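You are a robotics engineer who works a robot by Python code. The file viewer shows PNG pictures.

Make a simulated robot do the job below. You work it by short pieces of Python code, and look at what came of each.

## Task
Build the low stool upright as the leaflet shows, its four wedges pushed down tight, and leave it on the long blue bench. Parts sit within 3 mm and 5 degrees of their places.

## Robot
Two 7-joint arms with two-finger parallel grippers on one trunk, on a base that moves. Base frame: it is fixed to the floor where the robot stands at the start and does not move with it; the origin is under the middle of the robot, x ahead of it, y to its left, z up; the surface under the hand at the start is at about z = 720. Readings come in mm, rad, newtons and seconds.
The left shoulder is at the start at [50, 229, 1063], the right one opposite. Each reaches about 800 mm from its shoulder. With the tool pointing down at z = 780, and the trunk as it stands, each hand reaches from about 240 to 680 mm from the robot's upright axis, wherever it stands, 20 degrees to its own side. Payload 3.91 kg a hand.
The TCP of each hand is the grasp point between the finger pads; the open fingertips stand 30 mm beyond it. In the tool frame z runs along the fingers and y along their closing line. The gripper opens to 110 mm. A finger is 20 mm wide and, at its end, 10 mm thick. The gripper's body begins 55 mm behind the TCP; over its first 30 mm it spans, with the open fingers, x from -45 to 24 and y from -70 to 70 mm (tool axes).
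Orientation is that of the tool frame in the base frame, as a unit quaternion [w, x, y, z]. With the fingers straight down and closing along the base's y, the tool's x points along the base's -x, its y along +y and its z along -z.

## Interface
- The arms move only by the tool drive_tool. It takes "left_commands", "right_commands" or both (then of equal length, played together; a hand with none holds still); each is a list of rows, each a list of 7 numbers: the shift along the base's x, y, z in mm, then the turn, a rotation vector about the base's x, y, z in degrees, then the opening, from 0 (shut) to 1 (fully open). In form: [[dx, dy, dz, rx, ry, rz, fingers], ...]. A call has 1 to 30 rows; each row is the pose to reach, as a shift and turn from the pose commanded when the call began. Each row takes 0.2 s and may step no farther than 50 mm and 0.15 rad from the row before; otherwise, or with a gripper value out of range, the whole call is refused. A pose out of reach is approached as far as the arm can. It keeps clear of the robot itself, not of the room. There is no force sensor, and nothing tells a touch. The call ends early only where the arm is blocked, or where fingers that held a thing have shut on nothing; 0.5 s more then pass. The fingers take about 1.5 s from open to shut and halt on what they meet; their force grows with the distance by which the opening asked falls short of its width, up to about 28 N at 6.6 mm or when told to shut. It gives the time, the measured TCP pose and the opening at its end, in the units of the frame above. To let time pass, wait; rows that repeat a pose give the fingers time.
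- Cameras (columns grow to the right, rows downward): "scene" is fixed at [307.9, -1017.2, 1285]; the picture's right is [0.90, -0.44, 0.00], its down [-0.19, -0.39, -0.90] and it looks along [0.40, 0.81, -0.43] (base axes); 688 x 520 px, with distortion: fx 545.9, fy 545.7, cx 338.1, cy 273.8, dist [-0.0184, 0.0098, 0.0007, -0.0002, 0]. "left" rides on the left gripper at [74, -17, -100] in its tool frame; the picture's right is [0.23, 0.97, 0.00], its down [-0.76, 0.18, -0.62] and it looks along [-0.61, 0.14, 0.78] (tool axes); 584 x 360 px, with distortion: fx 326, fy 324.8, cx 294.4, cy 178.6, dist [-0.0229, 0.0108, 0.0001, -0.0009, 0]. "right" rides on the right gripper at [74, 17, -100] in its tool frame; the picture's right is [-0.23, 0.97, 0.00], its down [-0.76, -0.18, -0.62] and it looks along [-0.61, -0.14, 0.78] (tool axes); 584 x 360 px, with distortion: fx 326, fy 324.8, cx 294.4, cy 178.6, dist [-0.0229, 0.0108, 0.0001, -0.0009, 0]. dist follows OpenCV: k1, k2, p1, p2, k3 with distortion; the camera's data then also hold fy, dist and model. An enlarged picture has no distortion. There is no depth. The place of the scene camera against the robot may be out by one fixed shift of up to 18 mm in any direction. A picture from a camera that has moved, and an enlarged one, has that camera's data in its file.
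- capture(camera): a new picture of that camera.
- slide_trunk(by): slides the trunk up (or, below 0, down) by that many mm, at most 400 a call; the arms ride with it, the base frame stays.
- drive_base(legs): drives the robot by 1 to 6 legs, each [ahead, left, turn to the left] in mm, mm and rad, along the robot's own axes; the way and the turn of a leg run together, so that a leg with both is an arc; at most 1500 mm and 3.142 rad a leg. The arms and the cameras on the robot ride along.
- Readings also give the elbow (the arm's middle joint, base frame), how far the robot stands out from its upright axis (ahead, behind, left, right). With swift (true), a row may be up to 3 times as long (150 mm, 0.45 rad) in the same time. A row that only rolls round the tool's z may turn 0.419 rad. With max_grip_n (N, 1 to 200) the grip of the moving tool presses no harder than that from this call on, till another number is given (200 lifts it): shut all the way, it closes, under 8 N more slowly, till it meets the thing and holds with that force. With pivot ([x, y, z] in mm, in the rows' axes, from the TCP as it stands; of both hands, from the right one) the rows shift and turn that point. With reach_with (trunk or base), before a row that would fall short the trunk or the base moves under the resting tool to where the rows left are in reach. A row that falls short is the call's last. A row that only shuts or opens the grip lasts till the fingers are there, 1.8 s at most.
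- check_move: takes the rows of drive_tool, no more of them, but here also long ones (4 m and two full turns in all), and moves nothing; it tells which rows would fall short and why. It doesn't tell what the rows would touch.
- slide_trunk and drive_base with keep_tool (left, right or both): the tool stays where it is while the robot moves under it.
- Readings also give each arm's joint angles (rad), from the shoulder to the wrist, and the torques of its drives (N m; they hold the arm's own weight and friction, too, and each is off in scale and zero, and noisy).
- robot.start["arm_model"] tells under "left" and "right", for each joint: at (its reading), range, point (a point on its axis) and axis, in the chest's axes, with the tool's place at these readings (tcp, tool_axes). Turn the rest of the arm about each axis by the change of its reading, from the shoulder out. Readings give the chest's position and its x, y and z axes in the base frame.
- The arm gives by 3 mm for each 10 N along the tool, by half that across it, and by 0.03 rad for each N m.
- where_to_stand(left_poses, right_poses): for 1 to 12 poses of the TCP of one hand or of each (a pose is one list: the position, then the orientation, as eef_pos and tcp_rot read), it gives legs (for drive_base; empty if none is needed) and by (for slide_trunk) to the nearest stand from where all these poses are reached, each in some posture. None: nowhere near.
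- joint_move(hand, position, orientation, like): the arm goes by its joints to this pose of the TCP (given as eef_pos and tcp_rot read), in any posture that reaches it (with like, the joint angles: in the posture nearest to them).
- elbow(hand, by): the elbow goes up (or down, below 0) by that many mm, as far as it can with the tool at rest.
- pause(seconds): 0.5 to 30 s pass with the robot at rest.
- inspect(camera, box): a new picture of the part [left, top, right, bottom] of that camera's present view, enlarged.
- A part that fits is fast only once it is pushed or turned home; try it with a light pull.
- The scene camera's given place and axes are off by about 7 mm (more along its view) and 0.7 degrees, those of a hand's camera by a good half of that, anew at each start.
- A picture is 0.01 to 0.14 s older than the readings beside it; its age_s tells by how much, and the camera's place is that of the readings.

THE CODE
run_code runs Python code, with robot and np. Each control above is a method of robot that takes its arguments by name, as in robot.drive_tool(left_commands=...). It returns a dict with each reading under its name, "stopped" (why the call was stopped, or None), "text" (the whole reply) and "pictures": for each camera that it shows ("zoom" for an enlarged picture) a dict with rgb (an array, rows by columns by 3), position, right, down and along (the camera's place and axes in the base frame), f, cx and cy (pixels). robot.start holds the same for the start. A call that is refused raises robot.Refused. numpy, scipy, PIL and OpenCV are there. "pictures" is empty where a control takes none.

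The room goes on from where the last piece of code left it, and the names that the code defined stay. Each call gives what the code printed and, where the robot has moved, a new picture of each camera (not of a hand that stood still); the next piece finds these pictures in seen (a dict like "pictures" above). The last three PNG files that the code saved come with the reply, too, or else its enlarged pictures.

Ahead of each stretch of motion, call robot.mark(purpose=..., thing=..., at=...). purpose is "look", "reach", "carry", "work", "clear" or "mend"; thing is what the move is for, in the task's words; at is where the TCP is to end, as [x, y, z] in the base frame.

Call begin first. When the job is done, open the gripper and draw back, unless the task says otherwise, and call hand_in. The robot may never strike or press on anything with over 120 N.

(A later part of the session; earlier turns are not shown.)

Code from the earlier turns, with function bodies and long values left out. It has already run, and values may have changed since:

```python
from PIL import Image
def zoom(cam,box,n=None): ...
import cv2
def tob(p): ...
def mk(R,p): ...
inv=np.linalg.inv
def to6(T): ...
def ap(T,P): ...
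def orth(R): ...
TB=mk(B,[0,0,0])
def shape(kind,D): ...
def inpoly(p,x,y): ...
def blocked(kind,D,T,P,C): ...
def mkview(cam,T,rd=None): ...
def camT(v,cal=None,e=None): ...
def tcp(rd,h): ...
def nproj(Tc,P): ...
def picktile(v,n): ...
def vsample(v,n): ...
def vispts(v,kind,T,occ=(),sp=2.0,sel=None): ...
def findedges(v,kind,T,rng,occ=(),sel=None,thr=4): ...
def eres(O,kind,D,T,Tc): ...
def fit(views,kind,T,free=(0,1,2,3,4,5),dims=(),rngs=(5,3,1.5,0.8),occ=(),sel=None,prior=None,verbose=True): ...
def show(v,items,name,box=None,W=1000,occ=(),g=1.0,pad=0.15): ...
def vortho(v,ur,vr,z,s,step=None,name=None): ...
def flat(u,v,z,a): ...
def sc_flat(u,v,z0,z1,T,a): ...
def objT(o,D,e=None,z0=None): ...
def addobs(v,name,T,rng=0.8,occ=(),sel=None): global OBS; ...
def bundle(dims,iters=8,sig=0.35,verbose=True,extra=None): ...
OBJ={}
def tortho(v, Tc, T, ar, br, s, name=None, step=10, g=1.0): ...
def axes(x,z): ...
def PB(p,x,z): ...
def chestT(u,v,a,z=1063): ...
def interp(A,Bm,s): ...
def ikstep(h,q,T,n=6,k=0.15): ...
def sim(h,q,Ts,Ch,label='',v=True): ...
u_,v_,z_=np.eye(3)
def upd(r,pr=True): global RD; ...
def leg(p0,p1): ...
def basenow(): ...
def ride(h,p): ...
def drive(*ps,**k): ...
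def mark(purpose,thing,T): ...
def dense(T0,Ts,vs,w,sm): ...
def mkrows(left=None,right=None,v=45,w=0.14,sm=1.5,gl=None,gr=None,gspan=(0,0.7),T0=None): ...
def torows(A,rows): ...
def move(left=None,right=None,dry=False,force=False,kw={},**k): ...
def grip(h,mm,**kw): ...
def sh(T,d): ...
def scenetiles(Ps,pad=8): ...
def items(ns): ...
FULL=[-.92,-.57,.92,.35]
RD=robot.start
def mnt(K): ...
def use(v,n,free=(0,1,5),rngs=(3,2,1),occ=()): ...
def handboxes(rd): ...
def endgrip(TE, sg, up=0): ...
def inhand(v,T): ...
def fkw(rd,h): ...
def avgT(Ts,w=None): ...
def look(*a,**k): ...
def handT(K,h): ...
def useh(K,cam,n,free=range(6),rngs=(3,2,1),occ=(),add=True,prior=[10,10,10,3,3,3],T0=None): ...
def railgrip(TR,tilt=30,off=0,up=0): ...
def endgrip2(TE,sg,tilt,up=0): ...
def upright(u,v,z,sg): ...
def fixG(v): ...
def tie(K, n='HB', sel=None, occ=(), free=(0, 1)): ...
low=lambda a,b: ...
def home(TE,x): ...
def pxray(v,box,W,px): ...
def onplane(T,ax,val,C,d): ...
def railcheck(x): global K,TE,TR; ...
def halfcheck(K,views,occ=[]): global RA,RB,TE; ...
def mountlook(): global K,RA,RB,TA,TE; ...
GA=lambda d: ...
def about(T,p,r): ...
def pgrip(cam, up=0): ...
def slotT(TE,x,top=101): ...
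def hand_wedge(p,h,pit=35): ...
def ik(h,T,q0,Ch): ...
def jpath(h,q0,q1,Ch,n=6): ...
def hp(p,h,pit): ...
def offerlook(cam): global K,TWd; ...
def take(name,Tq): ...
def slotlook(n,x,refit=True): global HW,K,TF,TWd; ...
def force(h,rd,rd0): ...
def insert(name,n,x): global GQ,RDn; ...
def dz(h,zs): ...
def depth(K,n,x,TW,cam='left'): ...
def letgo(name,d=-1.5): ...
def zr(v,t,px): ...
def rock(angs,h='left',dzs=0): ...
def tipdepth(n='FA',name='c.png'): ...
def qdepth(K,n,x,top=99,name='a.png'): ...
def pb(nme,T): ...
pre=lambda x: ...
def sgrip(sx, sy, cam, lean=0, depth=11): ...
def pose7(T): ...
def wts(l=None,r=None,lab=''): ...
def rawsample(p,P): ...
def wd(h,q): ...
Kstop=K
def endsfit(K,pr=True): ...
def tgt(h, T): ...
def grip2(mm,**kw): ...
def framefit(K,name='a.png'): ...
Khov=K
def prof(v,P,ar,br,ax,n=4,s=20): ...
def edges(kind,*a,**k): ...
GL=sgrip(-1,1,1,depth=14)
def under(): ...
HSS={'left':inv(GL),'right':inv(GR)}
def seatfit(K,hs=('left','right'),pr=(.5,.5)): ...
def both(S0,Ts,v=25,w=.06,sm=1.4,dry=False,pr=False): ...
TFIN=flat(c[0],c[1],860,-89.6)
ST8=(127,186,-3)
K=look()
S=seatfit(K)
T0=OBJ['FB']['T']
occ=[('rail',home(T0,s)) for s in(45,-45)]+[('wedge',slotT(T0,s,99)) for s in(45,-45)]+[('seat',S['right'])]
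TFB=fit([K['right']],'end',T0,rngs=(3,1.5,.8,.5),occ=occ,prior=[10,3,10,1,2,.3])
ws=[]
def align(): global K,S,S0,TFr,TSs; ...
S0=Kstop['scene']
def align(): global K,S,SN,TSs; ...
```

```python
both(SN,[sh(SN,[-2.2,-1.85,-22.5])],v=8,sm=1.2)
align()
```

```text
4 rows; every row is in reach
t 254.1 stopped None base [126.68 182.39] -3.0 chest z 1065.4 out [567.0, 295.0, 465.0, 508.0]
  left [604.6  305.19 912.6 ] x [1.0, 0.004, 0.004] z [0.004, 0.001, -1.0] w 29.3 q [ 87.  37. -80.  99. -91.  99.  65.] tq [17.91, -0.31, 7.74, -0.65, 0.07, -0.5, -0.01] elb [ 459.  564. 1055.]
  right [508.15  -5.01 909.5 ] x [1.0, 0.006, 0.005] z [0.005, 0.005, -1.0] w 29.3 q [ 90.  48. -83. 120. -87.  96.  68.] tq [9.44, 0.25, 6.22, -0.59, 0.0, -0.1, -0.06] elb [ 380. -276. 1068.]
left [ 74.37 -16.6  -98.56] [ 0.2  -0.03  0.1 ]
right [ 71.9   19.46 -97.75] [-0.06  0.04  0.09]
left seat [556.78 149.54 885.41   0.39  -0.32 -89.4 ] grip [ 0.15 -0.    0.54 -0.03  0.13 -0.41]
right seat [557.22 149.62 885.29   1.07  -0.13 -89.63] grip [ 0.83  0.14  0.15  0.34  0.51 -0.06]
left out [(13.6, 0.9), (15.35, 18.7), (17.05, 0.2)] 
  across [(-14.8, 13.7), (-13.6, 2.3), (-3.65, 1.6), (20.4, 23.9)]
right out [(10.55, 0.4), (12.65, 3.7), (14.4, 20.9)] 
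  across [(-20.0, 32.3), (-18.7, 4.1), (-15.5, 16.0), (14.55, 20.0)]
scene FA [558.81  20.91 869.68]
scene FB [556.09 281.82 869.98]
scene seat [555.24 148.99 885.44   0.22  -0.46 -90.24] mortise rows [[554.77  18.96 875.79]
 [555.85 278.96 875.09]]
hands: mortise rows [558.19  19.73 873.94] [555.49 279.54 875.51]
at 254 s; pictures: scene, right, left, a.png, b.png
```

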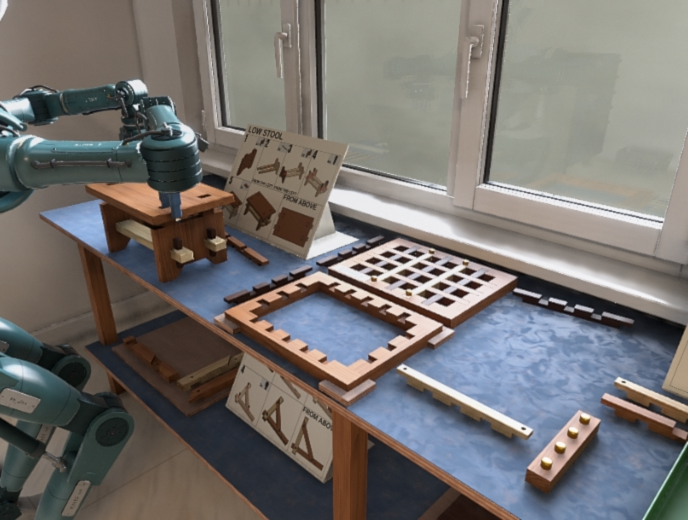

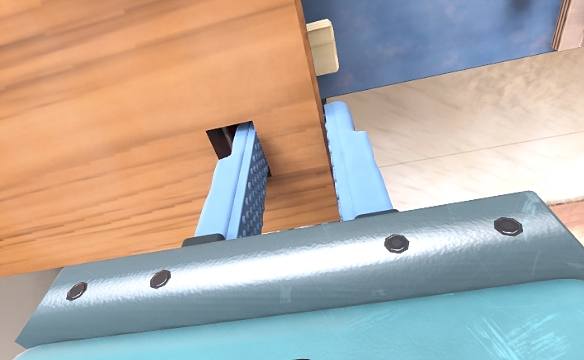

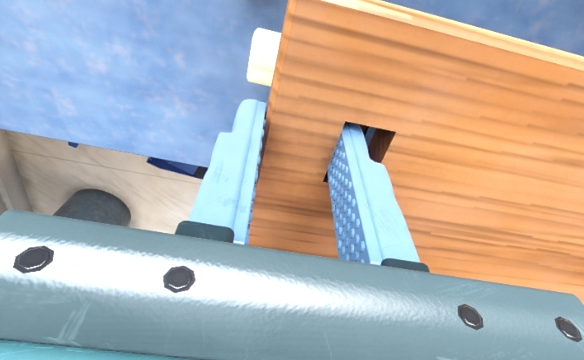

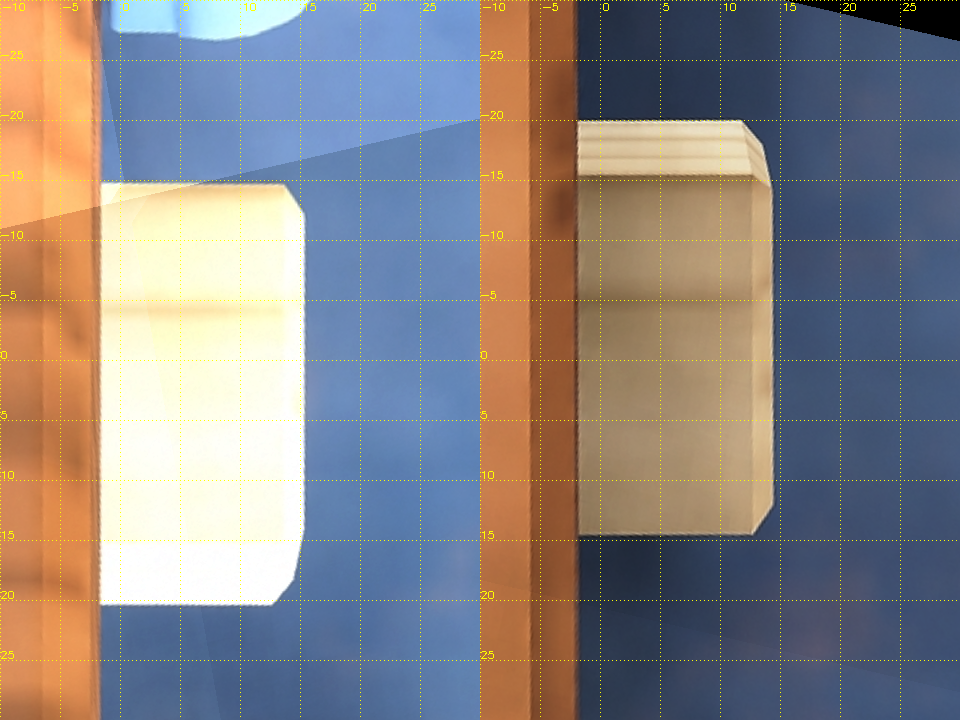

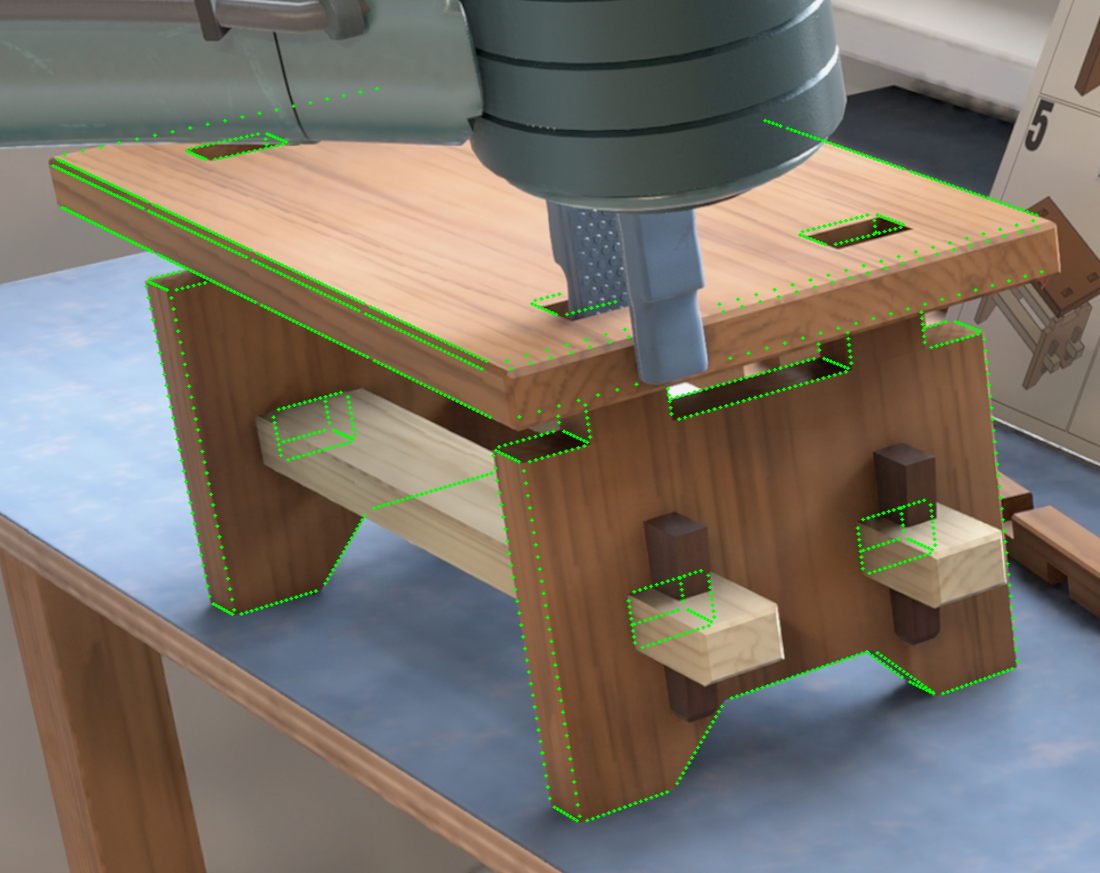

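```python
def seatscene(T0,name='b.png'):
    T=fit([K['scene']],'seat',T0,rngs=(2,1),prior=[1,.3,3,1,1,.2],sel=lambda a,b:a[2]>9 and b[2]>9 and max(abs(a[0]),abs(b[0]))<150 and abs(a[1])<70,verbose=False)
    T=fit([K['scene']],'seat',T,rngs=(.6,.4),prior=[1,.5,3,.5,.5,.2],verbose=False)
    print('scene seat',to6(inv(TB)@T),'\n',tob(ap(T,[[130,-50,-10],[130,50,-10],[-130,-50,-10],[-130,50,-10]])))
    show(K['scene'],[('seat',T)],name,W=1100,g=.7,pad=.1);return T
TSs=seatscene(SN)
```

```text
scene seat [556.41 148.15 884.8    0.75  -0.14 -89.53] 
 [[507.59  17.82 873.43]
 [607.59  18.64 874.42]
 [505.44 277.8  875.19]
 [605.43 278.62 876.18]]
at 254 s; pictures: b.png
```

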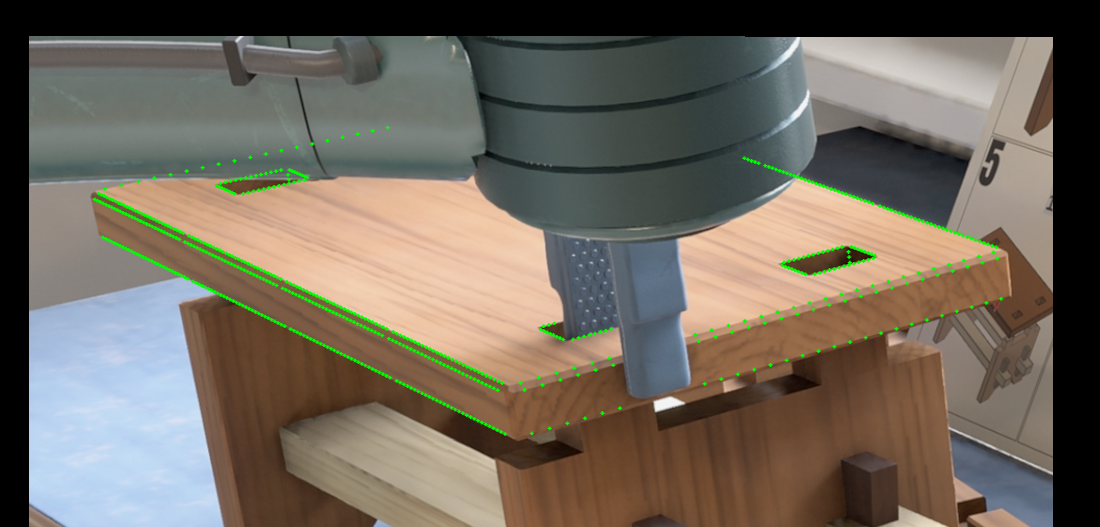

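```python
SN=sh(TSs,[.5,1.4,-.35]);c=tob(SN[:3,3]);RD0=RD
mark('work','seat',TFIN@GL)
both(SN,[flat(c[0]+.3,c[1]+.35,881,-89.55),flat(c[0]+.3,c[1]+.35,873.8,-89.55)],v=2.6,sm=1.0)
print('F',force('left',RD,RD0),force('right',RD,RD0))
align();TSs=seatscene(SN)
```

```text
6 rows; every row is in reach
t 255.6 stopped None base [126.68 182.39] -3.0 chest z 1065.4 out [569.0, 295.0, 466.0, 505.0]
  left [606.25 305.99 900.5 ] x [1.0, 0.002, -0.005] z [-0.005, -0.007, -1.0] w 29.3 q [ 86.  37. -80.  99. -92.  98.  64.] tq [17.79, -0.75, 7.4, -0.36, 0.45, -0.5, -0.02] elb [ 459.  567. 1051.]
  right [508.11  -5.74 900.4 ] x [1.0, 0.006, -0.011] z [-0.011, -0.006, -1.0] w 29.3 q [ 89.  47. -84. 119. -88.  96.  68.] tq [9.35, -0.22, 5.62, -0.82, 0.03, -0.09, -0.04] elb [ 382. -275. 1066.]
F [-1.68 -0.74 -0.31] [-0.04  0.05 -1.37]
left [ 74.43 -17.98 -98.43] [-0.16 -0.05 -0.08]
right [ 72.04  17.17 -99.21] [ 0.07 -0.04 -0.05]
left seat [557.56 150.56 875.18  -0.52  -0.13 -89.47] grip [ 0.15  0.    0.53 -0.03  0.13 -0.4 ]
right seat [557.   149.73 874.25  -0.07   0.08 -89.62] grip [ 0.82  0.13  0.15  0.34  0.51 -0.05]
left out [(8.05, 0.2), (12.85, 1.4), (14.6, 19.9)] 
  across [(-22.25, 8.6), (-15.35, 15.6), (-10.6, 2.4), (20.3, 24.2)]
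right out [(10.0, 0.4), (13.65, 3.0), (15.35, 20.2)] 
  across [(-19.95, 28.8), (-18.5, 3.9), (-15.05, 14.7), (14.95, 19.1)]
scene FA [559.08  20.99 869.6 ]
scene FB [556.09 281.68 869.99]
scene seat [552.99 144.15 876.9   -0.96  -0.18 -90.41] mortise rows [[551.99  14.03 868.55]
 [553.82 274.01 865.26]]
hands: mortise rows [557.85  19.73 864.23] [556.31 280.48 864.25]
scene seat [556.71 148.44 874.6   -0.19   0.11 -89.51] 
 [[507.79  18.01 864.89]
 [607.79  18.86 864.55]
 [505.57 278.   864.65]
 [605.57 278.85 864.31]]
at 256 s; pictures: scene, right, left, a.png, b.png
```

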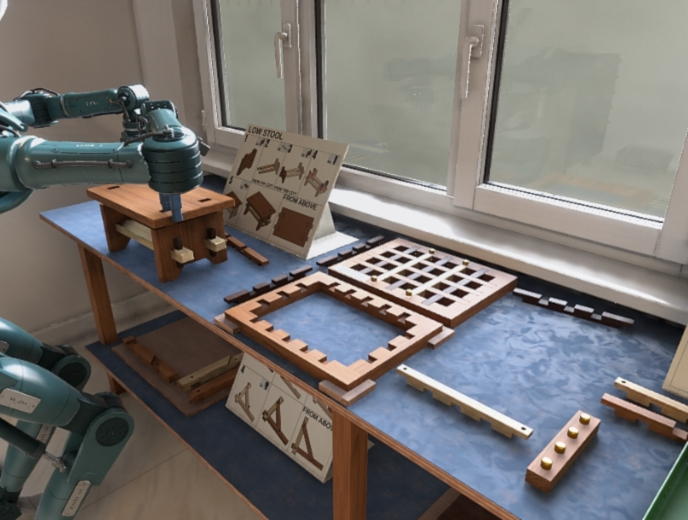

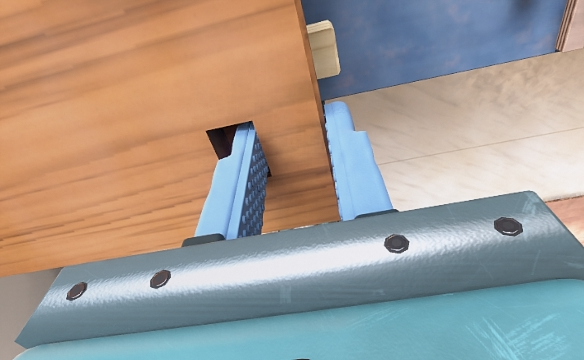

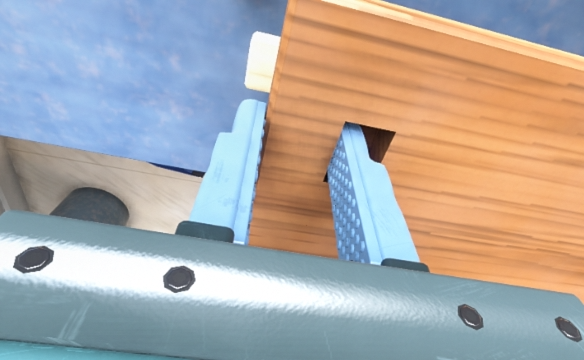

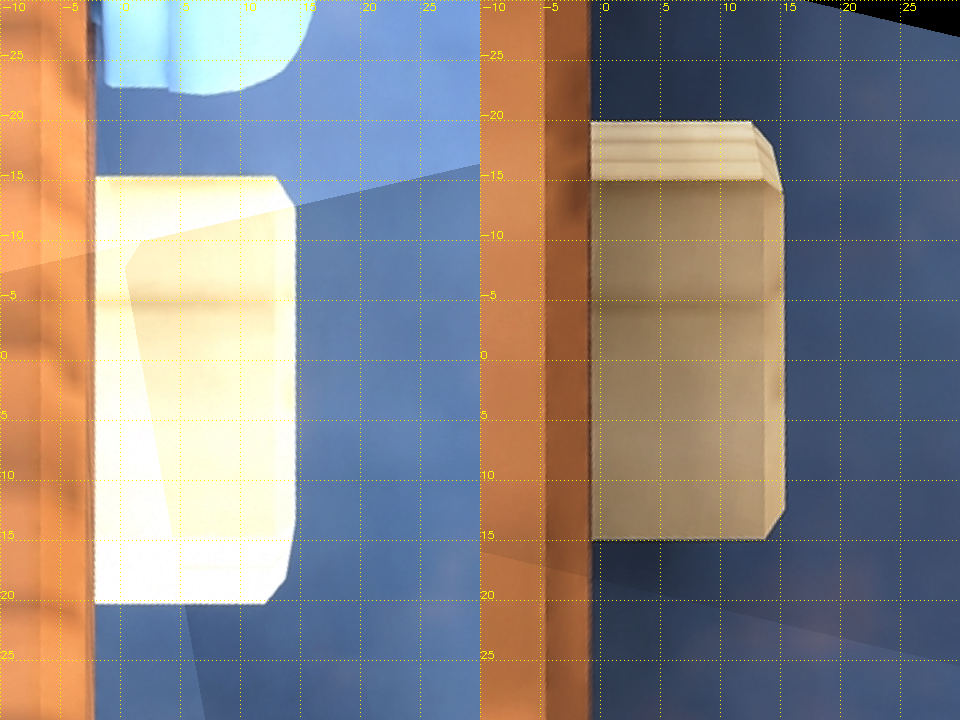

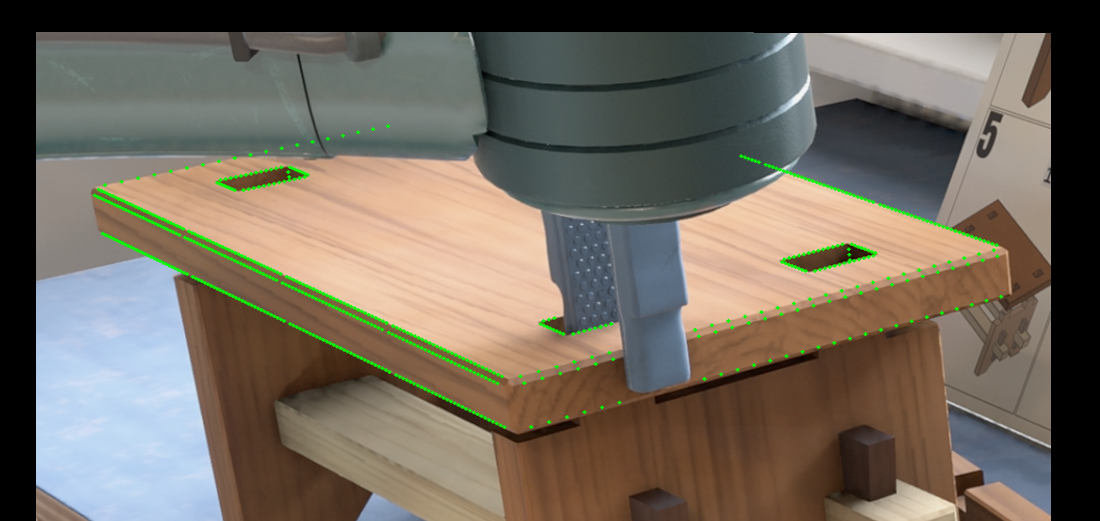

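```python
mark('clear','seat',sh(tcp(RD,'left'),[0,0,12]))
grip2(37)
K=look(scene=items('FA FB')+[('seat',TFIN)])
show(K['scene'],[('seat',TFIN),('end',OBJ['FA']['T'])],'a.png',W=1200,g=.7,pad=.05);
```

```text
t 256.3 stopped None base [126.68 182.39] -3.0 chest z 1065.6 out [568.0, 295.0, 465.0, 505.0]
  left [605.94 306.   900.6 ] x [1.0, 0.002, -0.005] z [-0.005, -0.007, -1.0] w 37.1 q [ 86.  37. -80.  99. -92.  98.  65.] tq [14.78, -0.11, 6.08, -0.79, -0.01, -0.06, -0.01] elb [ 462.  564. 1050.]
  right [508.24  -5.68 900.4 ] x [1.0, 0.006, -0.009] z [-0.009, -0.005, -1.0] w 37.3 q [ 89.  47. -84. 119. -88.  96.  68.] tq [9.04, -0.34, 5.14, -0.6, 0.01, -0.07, -0.1] elb [ 382. -275. 1066.]
left [ 73.48 -17.36 -97.62] [-0.   -0.03 -0.12]
right [ 72.23  17.1  -99.07] [-0.02  0.03  0.01]
at 256 s; pictures: scene, right, left, a.png
```

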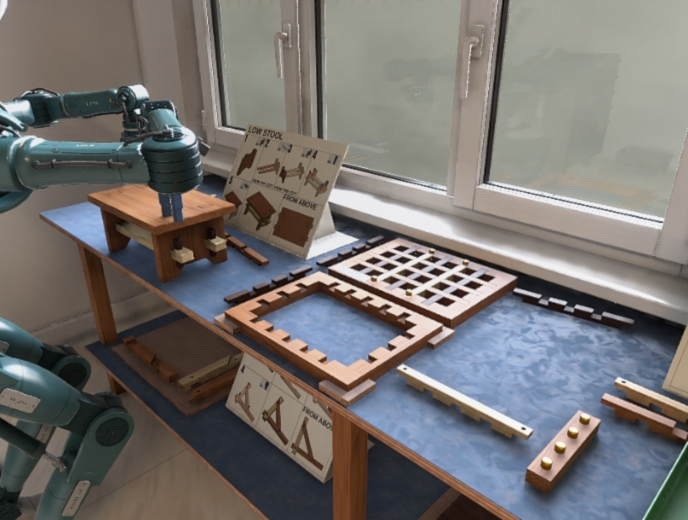

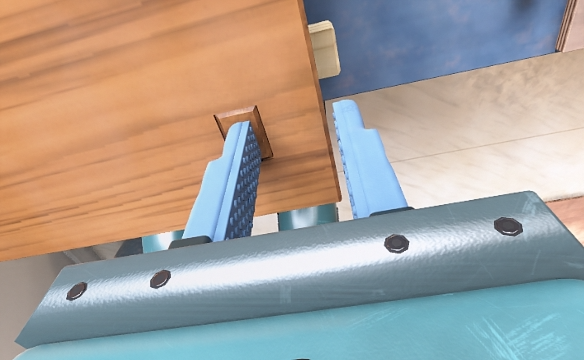

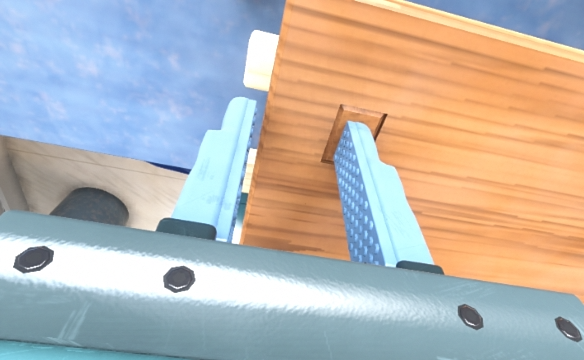

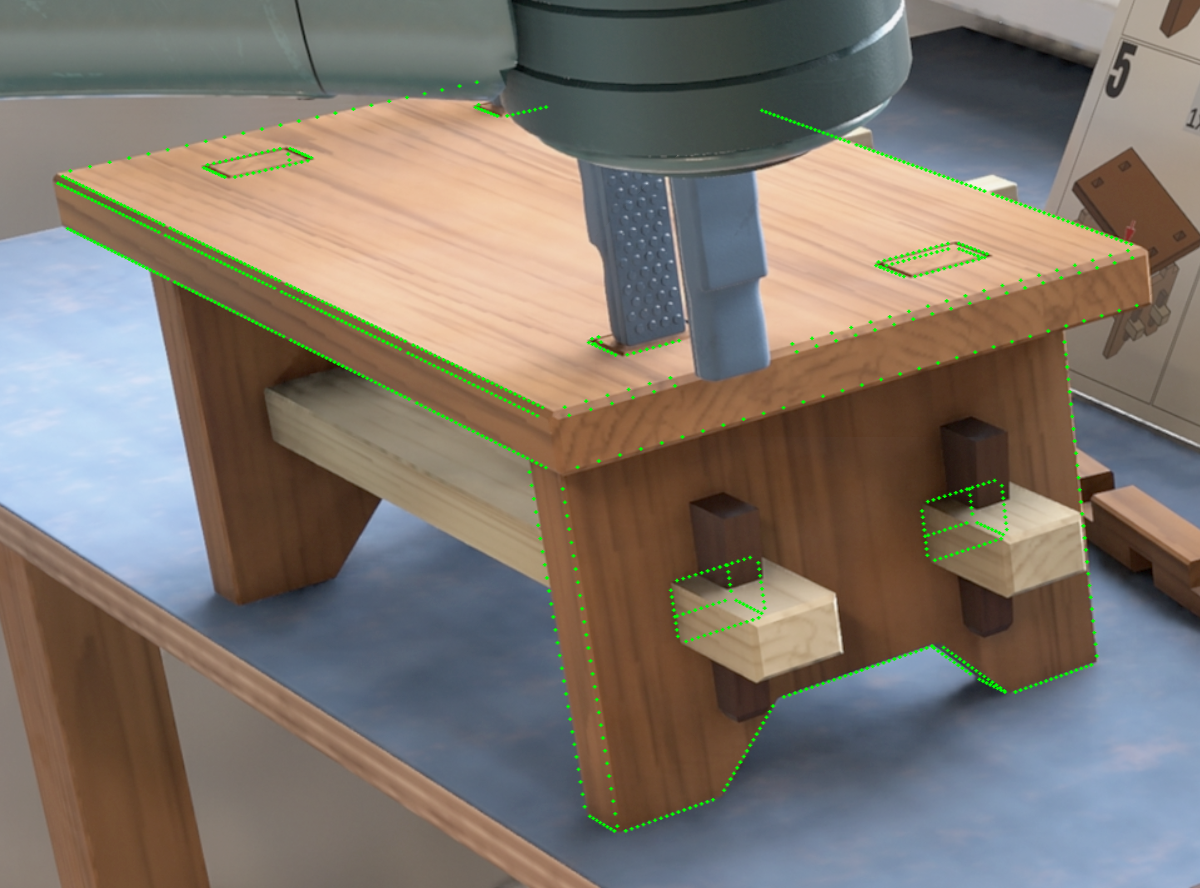

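```python
top=lambda a,b:min(a[2],b[2])>9 or max(abs(a[0]),abs(b[0]))>150 or abs(a[1])>100
for h in('left','right','scene'):
    T=fit([K[h]],'seat',TFIN,rngs=(1.5,.8,.4),prior=[3,3 if h!='scene' else .3,3,.2,.2,.5],sel=top,verbose=False);print(h,to6(inv(TB)@T),tob(ap(T,[[130,-50,-10],[130,50,-10],[-130,-50,-10],[-130,50,-10]]))[:,2])
tipdepth('FA','b.png')
ims=[]
for h,p in(('left',[-130,50,10]),('right',[130,-50,10])):
    n_=nproj(camT(K[h]),ap(TFIN,p));ims.append(show(K[h],[('seat',sh(TFIN,[0,0,-5000]))],None,box=[*(n_-.16),*(n_+.16)],W=600,g=.9))
Image.fromarray(np.hstack([i[:600,:600] for i in ims])).save('a.png')
```

```text
left [557.73 150.63 859.3    0.19  -0.19 -89.47] [849.09 849.51 849.09 849.51]
right [556.86 149.22 859.97   0.01   0.01 -89.48] [849.94 849.94 849.99 849.99]
scene [556.44 147.6  860.71  -0.     0.03 -89.47] [850.69 850.66 850.77 850.74]
end shift [ 0.53  0.24 -0.01] head heights (x=-45,+45) vs end [98.75 99.  ] vs rail [ 99.9 100.1]
at 256 s; pictures: b.png, a.png
```

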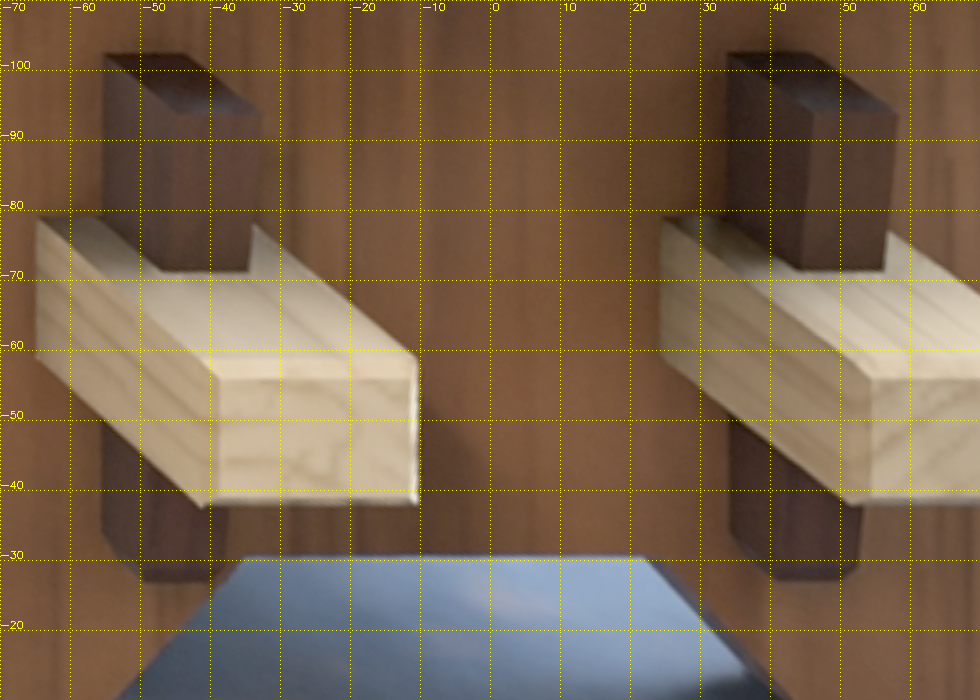

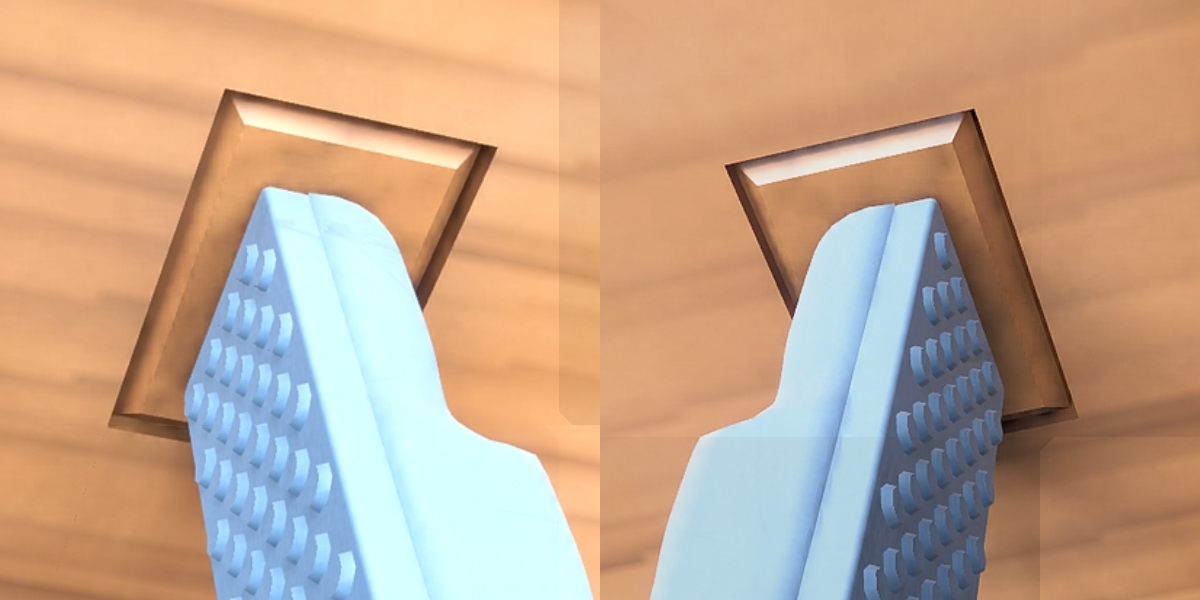

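```python
Lc=tcp(RD,'left');Rc=tcp(RD,'right');RD0=RD
PL=PB([556.3,280.3,900],u_,-z_);PR=PB([558.3,20,900],u_,-z_)
mark('work','seat',PL)
wy=lambda C,P:[sh(interp(C,P,.1),[0,0,12]),sh(interp(C,P,.9),[0,0,13]),sh(P,[0,0,4]),sh(P,[0,0,-5])]
move(left=wy(Lc,PL),right=wy(Rc,PR),v=[12,20,8,3.5],sm=1.0)
print('F',force('left',RD,RD0),force('right',RD,RD0))
K=look(scene=items('FA FB')+[('seat',TFIN)])
T=fit([K['scene']],'seat',TFIN,rngs=(1.5,.8,.4),prior=[3,.3,3,.2,.2,.5],sel=top,verbose=False);print(to6(inv(TB)@T))
Lc=tcp(RD,'left');Rc=tcp(RD,'right');OL=PB([590,425,970],u_,-z_);OR=PB([590,-125,970],u_,-z_)
mark('clear','low stool',OL)
move(left=[sh(Lc,[0,0,25]),OL],right=[sh(Rc,[0,0,25]),OR],v=[15,35],gl=80,gr=80,gspan=(.35,1),sm=1.2)
K=look(scene=items('FA FB')+[('seat',TFIN)]);ims=[]
for h,n in(('left','FB'),('right','FA')):
    T0=OBJ[n]['T'];v=K[h]
    TSx=fit([v],'seat',TFIN,rngs=(3,1.5,.8,.4),prior=[3,3,3,.3,.3,.5],sel=top,verbose=False)
    occ=[('rail',home(T0,s)) for s in(45,-45)]+[('wedge',slotT(T0,s,99)) for s in(45,-45)]+[('seat',TSx)]
    TE=fit([v],'end',TSx@inv(TFIN)@T0,rngs=(2,1,.5),occ=occ,prior=[3,1,3,.2,.5,.2],verbose=False);ws=[]
    print(n,'seat',to6(inv(TB)@TSx),'end',to6(inv(T0)@TE))
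    for s in(45,-45):
        W_=fit([v],'wedge',slotT(TE,s,99),free=(0,2),rngs=(2,1,.6),occ=[('rail',home(TE,s)),('seat',TSx)],verbose=False);print(s,to6(inv(slotT(TE,s))@W_));ws.append(('wedge',W_))
    ims.append(show(v,[('end',TE),('seat',TSx)]+ws,None,box=FULL,W=1200,g=.7))
Image.fromarray(np.vstack(ims)).save('a.png')
```

```text
9 rows; every row is in reach
t 258.2 stopped None base [126.59 182.43] -3.0 chest z 1066.6 out [536.0, 295.0, 460.0, 469.0]
  left [555.92 281.44 899.7 ] x [1.0, 0.004, 0.006] z [0.006, -0.001, -1.0] w 36.9 q [ 85.  36. -80. 109. -92.  98.  76.] tq [8.48, -0.66, 2.6, -1.01, 0.07, -0.63, -0.05] elb [ 463.  564. 1048.]
  right [557.51  20.09 900.6 ] x [1.0, 0.004, 0.002] z [0.002, -0.0, -1.0] w 36.7 q [ 89.  39. -84. 107. -90.  95.  64.] tq [6.59, -0.95, 3.09, -0.9, -0.32, -0.72, -0.07] elb [ 412. -243. 1064.]
F [  0.59  -2.98 -14.49] [ 3.    2.3  -8.13]
left [ 73.66 -16.89 -99.48] [ 0.16 -0.07 -0.04]
right [ 73.    18.43 -98.45] [ 0.01  0.03 -0.04]
[556.45 147.73 860.7   -0.03   0.   -89.46]
8 rows; every row is in reach
t 260.9 stopped None base [126.68 182.39] -3.0 chest z 1064.5 out [578.0, 295.0, 539.0, 532.0]
  left [590.51 425.22 964.4 ] x [1.0, -0.002, -0.008] z [-0.008, 0.001, -1.0] w 80.4 q [ 91.  55. -76. 103. -85. 105.  52.] tq [13.18, -0.77, 5.7, -1.32, -0.07, -0.02, -0.02] elb [ 400.  640. 1071.]
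  right [ 591.46 -123.06  965.7 ] x [1.0, -0.002, -0.002] z [-0.002, 0.0, -1.0] w 80.1 q [ 95.  53. -81.  96. -85. 103.  40.] tq [9.51, -0.82, 5.61, -1.28, -0.05, -0.11, -0.02] elb [ 356. -296. 1087.]
left [ 74.24 -16.74 -98.47] [ 0.01 -0.1   0.15]
right [ 73.28  18.13 -99.35] [-0.1  -0.13 -0.06]
FB seat [558.59 150.56 859.94   0.     0.   -89.34] end [-0.52 -0.03  0.54  0.01  0.21  0.05]
45 [ 1.61 -0.    0.58 -0.    0.   -0.  ]
-45 [ 1.87 -0.    0.37 -0.    0.   -0.  ]
FA seat [556.74 150.13 860.77   0.1    0.1  -89.54] end [-0.18  1.4  -0.05  0.13  0.05 -0.06]
45 [ 1.34  0.   -0.35 -0.    0.   -0.  ]
-45 [ 1.47 -0.   -0.3  -0.    0.   -0.  ]
at 261 s; pictures: scene, right, left, a.png
```

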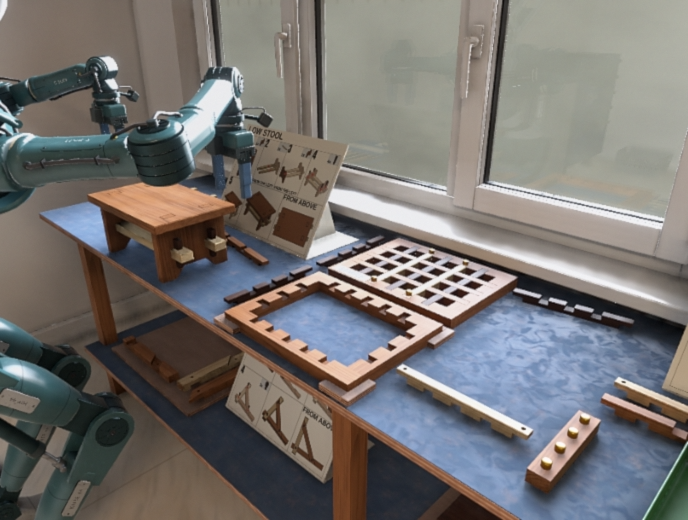

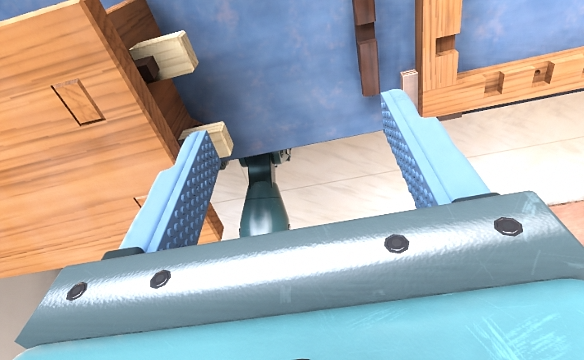

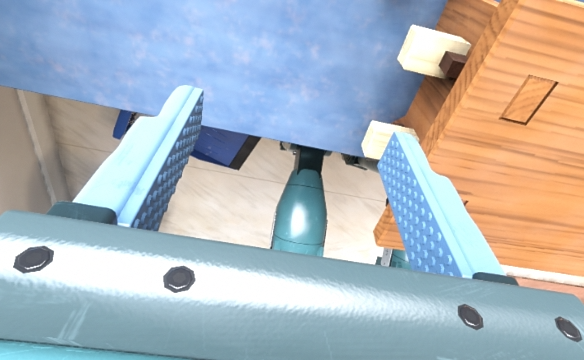

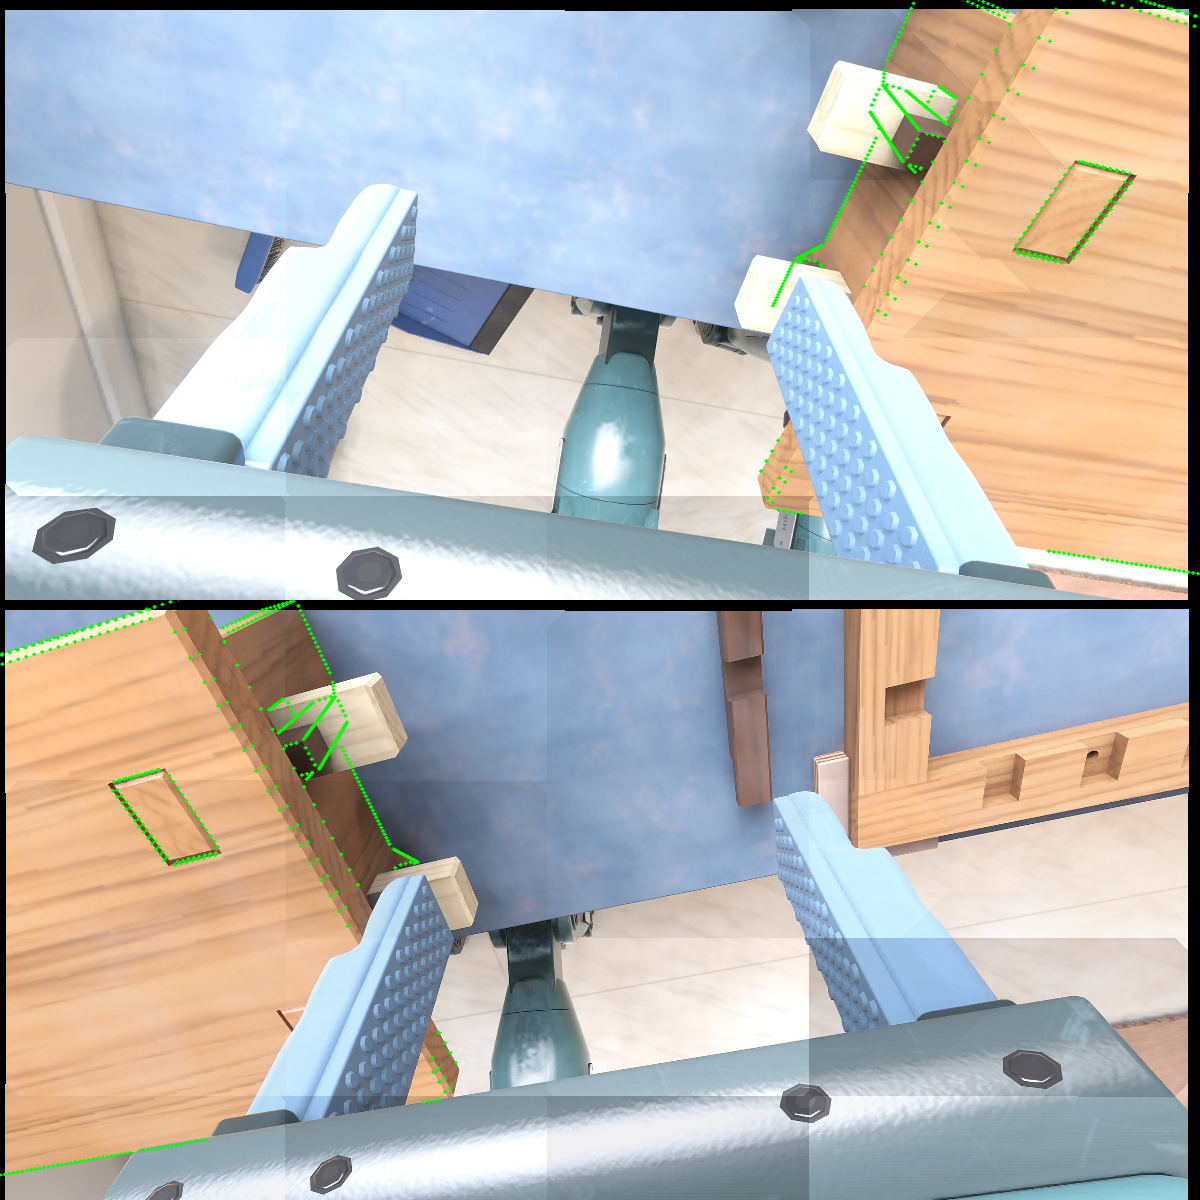

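```python
def heads(v,T0):
    TF=fit([v],'end',T0,free=(0,1,5),rngs=(2,1,.7),occ=[('rail',home(T0,x)) for x in(45,-45)]+[('wedge',slotT(T0,x,99)) for x in(45,-45)],sel=lambda a,b:low(a,b) and min(a[1],b[1])<30,verbose=False);o=[]
    for x in(-45,45):
        P=TF@mk(axes([1,0,0],[0,-.139,.990]),[x,75,27.2])
        a=prof(v,P,(-3,3),(-3,3),1,1)[0][0];b=prof(v,P,(-3,3),(21,27),1,1)[0][0];o.append(round(75+(b-a)*.99,2))
        W_=fit([v],'wedge',slotT(TF,x,99),free=(0,2),rngs=(1.5,.8),occ=[('rail',home(TF,x))],sel=lambda a,b:max(a[0],b[0])<5 or abs(a[0]-b[0])>30,verbose=False);o.append(round(101-to6(inv(slotT(TF,x))@W_)[0],2))
    return o
print('before move',heads(Kstop['scene'],sh(OBJ['FA']['T'],[-9,292,0])));print('after move',heads(Khov['scene'],OBJ['FA']['T']));print('now',heads(K['scene'],OBJ['FA']['T']))
a=robot.start['pictures']['scene']['rgb'];b=robot.capture(camera='scene')['pictures']['scene']['rgb']
d=np.clip(np.abs(a.astype(int)-b)*3,0,255).astype('uint8')
Image.fromarray(np.vstack([np.hstack([a,b]),np.hstack([d,cv2.resize(zoom('scene',[70,165,250,300])['rgb'],(688,520))])])).save('a.png')
```

```text
before move [98.66, 98.61, 98.91, 98.7]
after move [98.86, 98.75, 99.01, 98.83]
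now [99.06, 98.91, 99.25, 99.0]
at 261 s; pictures: a.png
```

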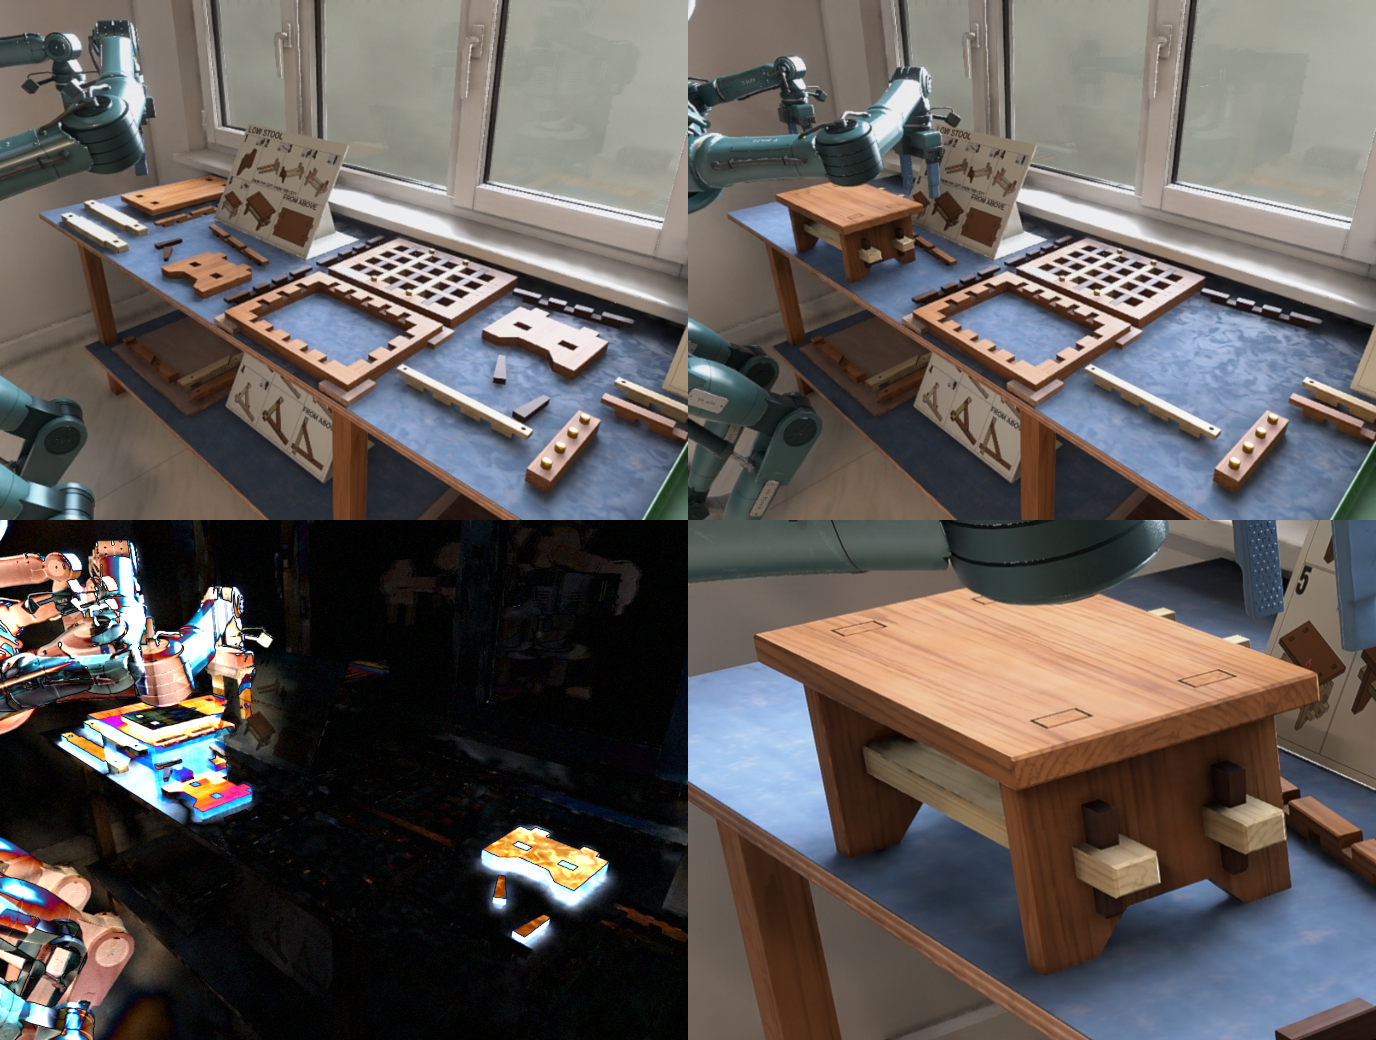

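```python
Image.fromarray(np.hstack([vortho(v,(-250,250),(300,1000),0,1.0,step=50) for v in (Kstop['right'],K['left'])])).save('a.png')
```

```text
at 261 s; pictures: a.png
```

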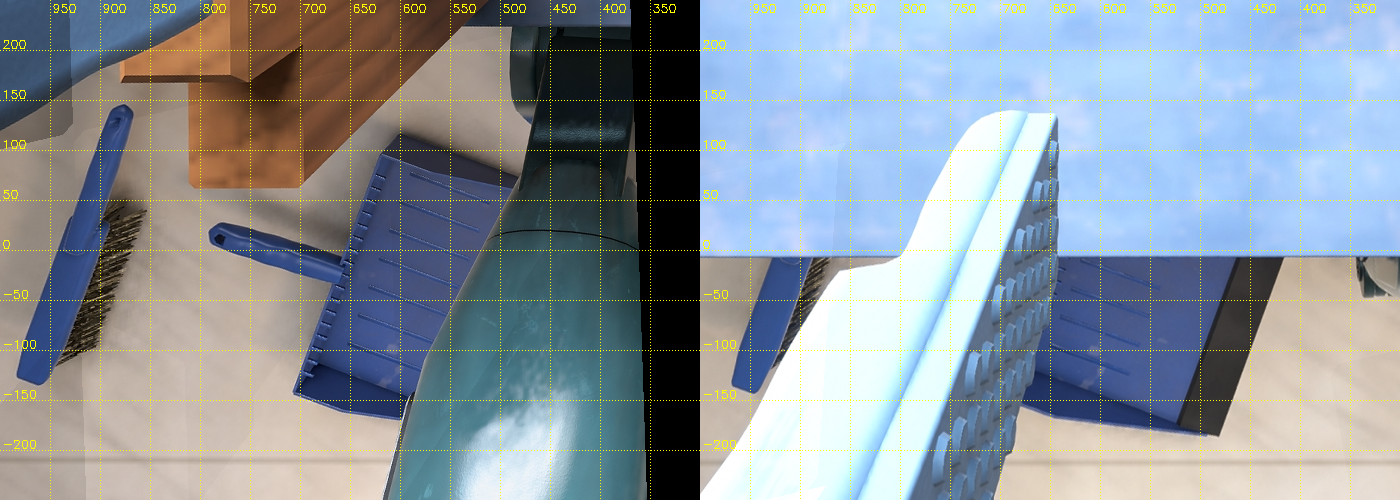

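Request:
hand_in()

```text
Handed in.
```

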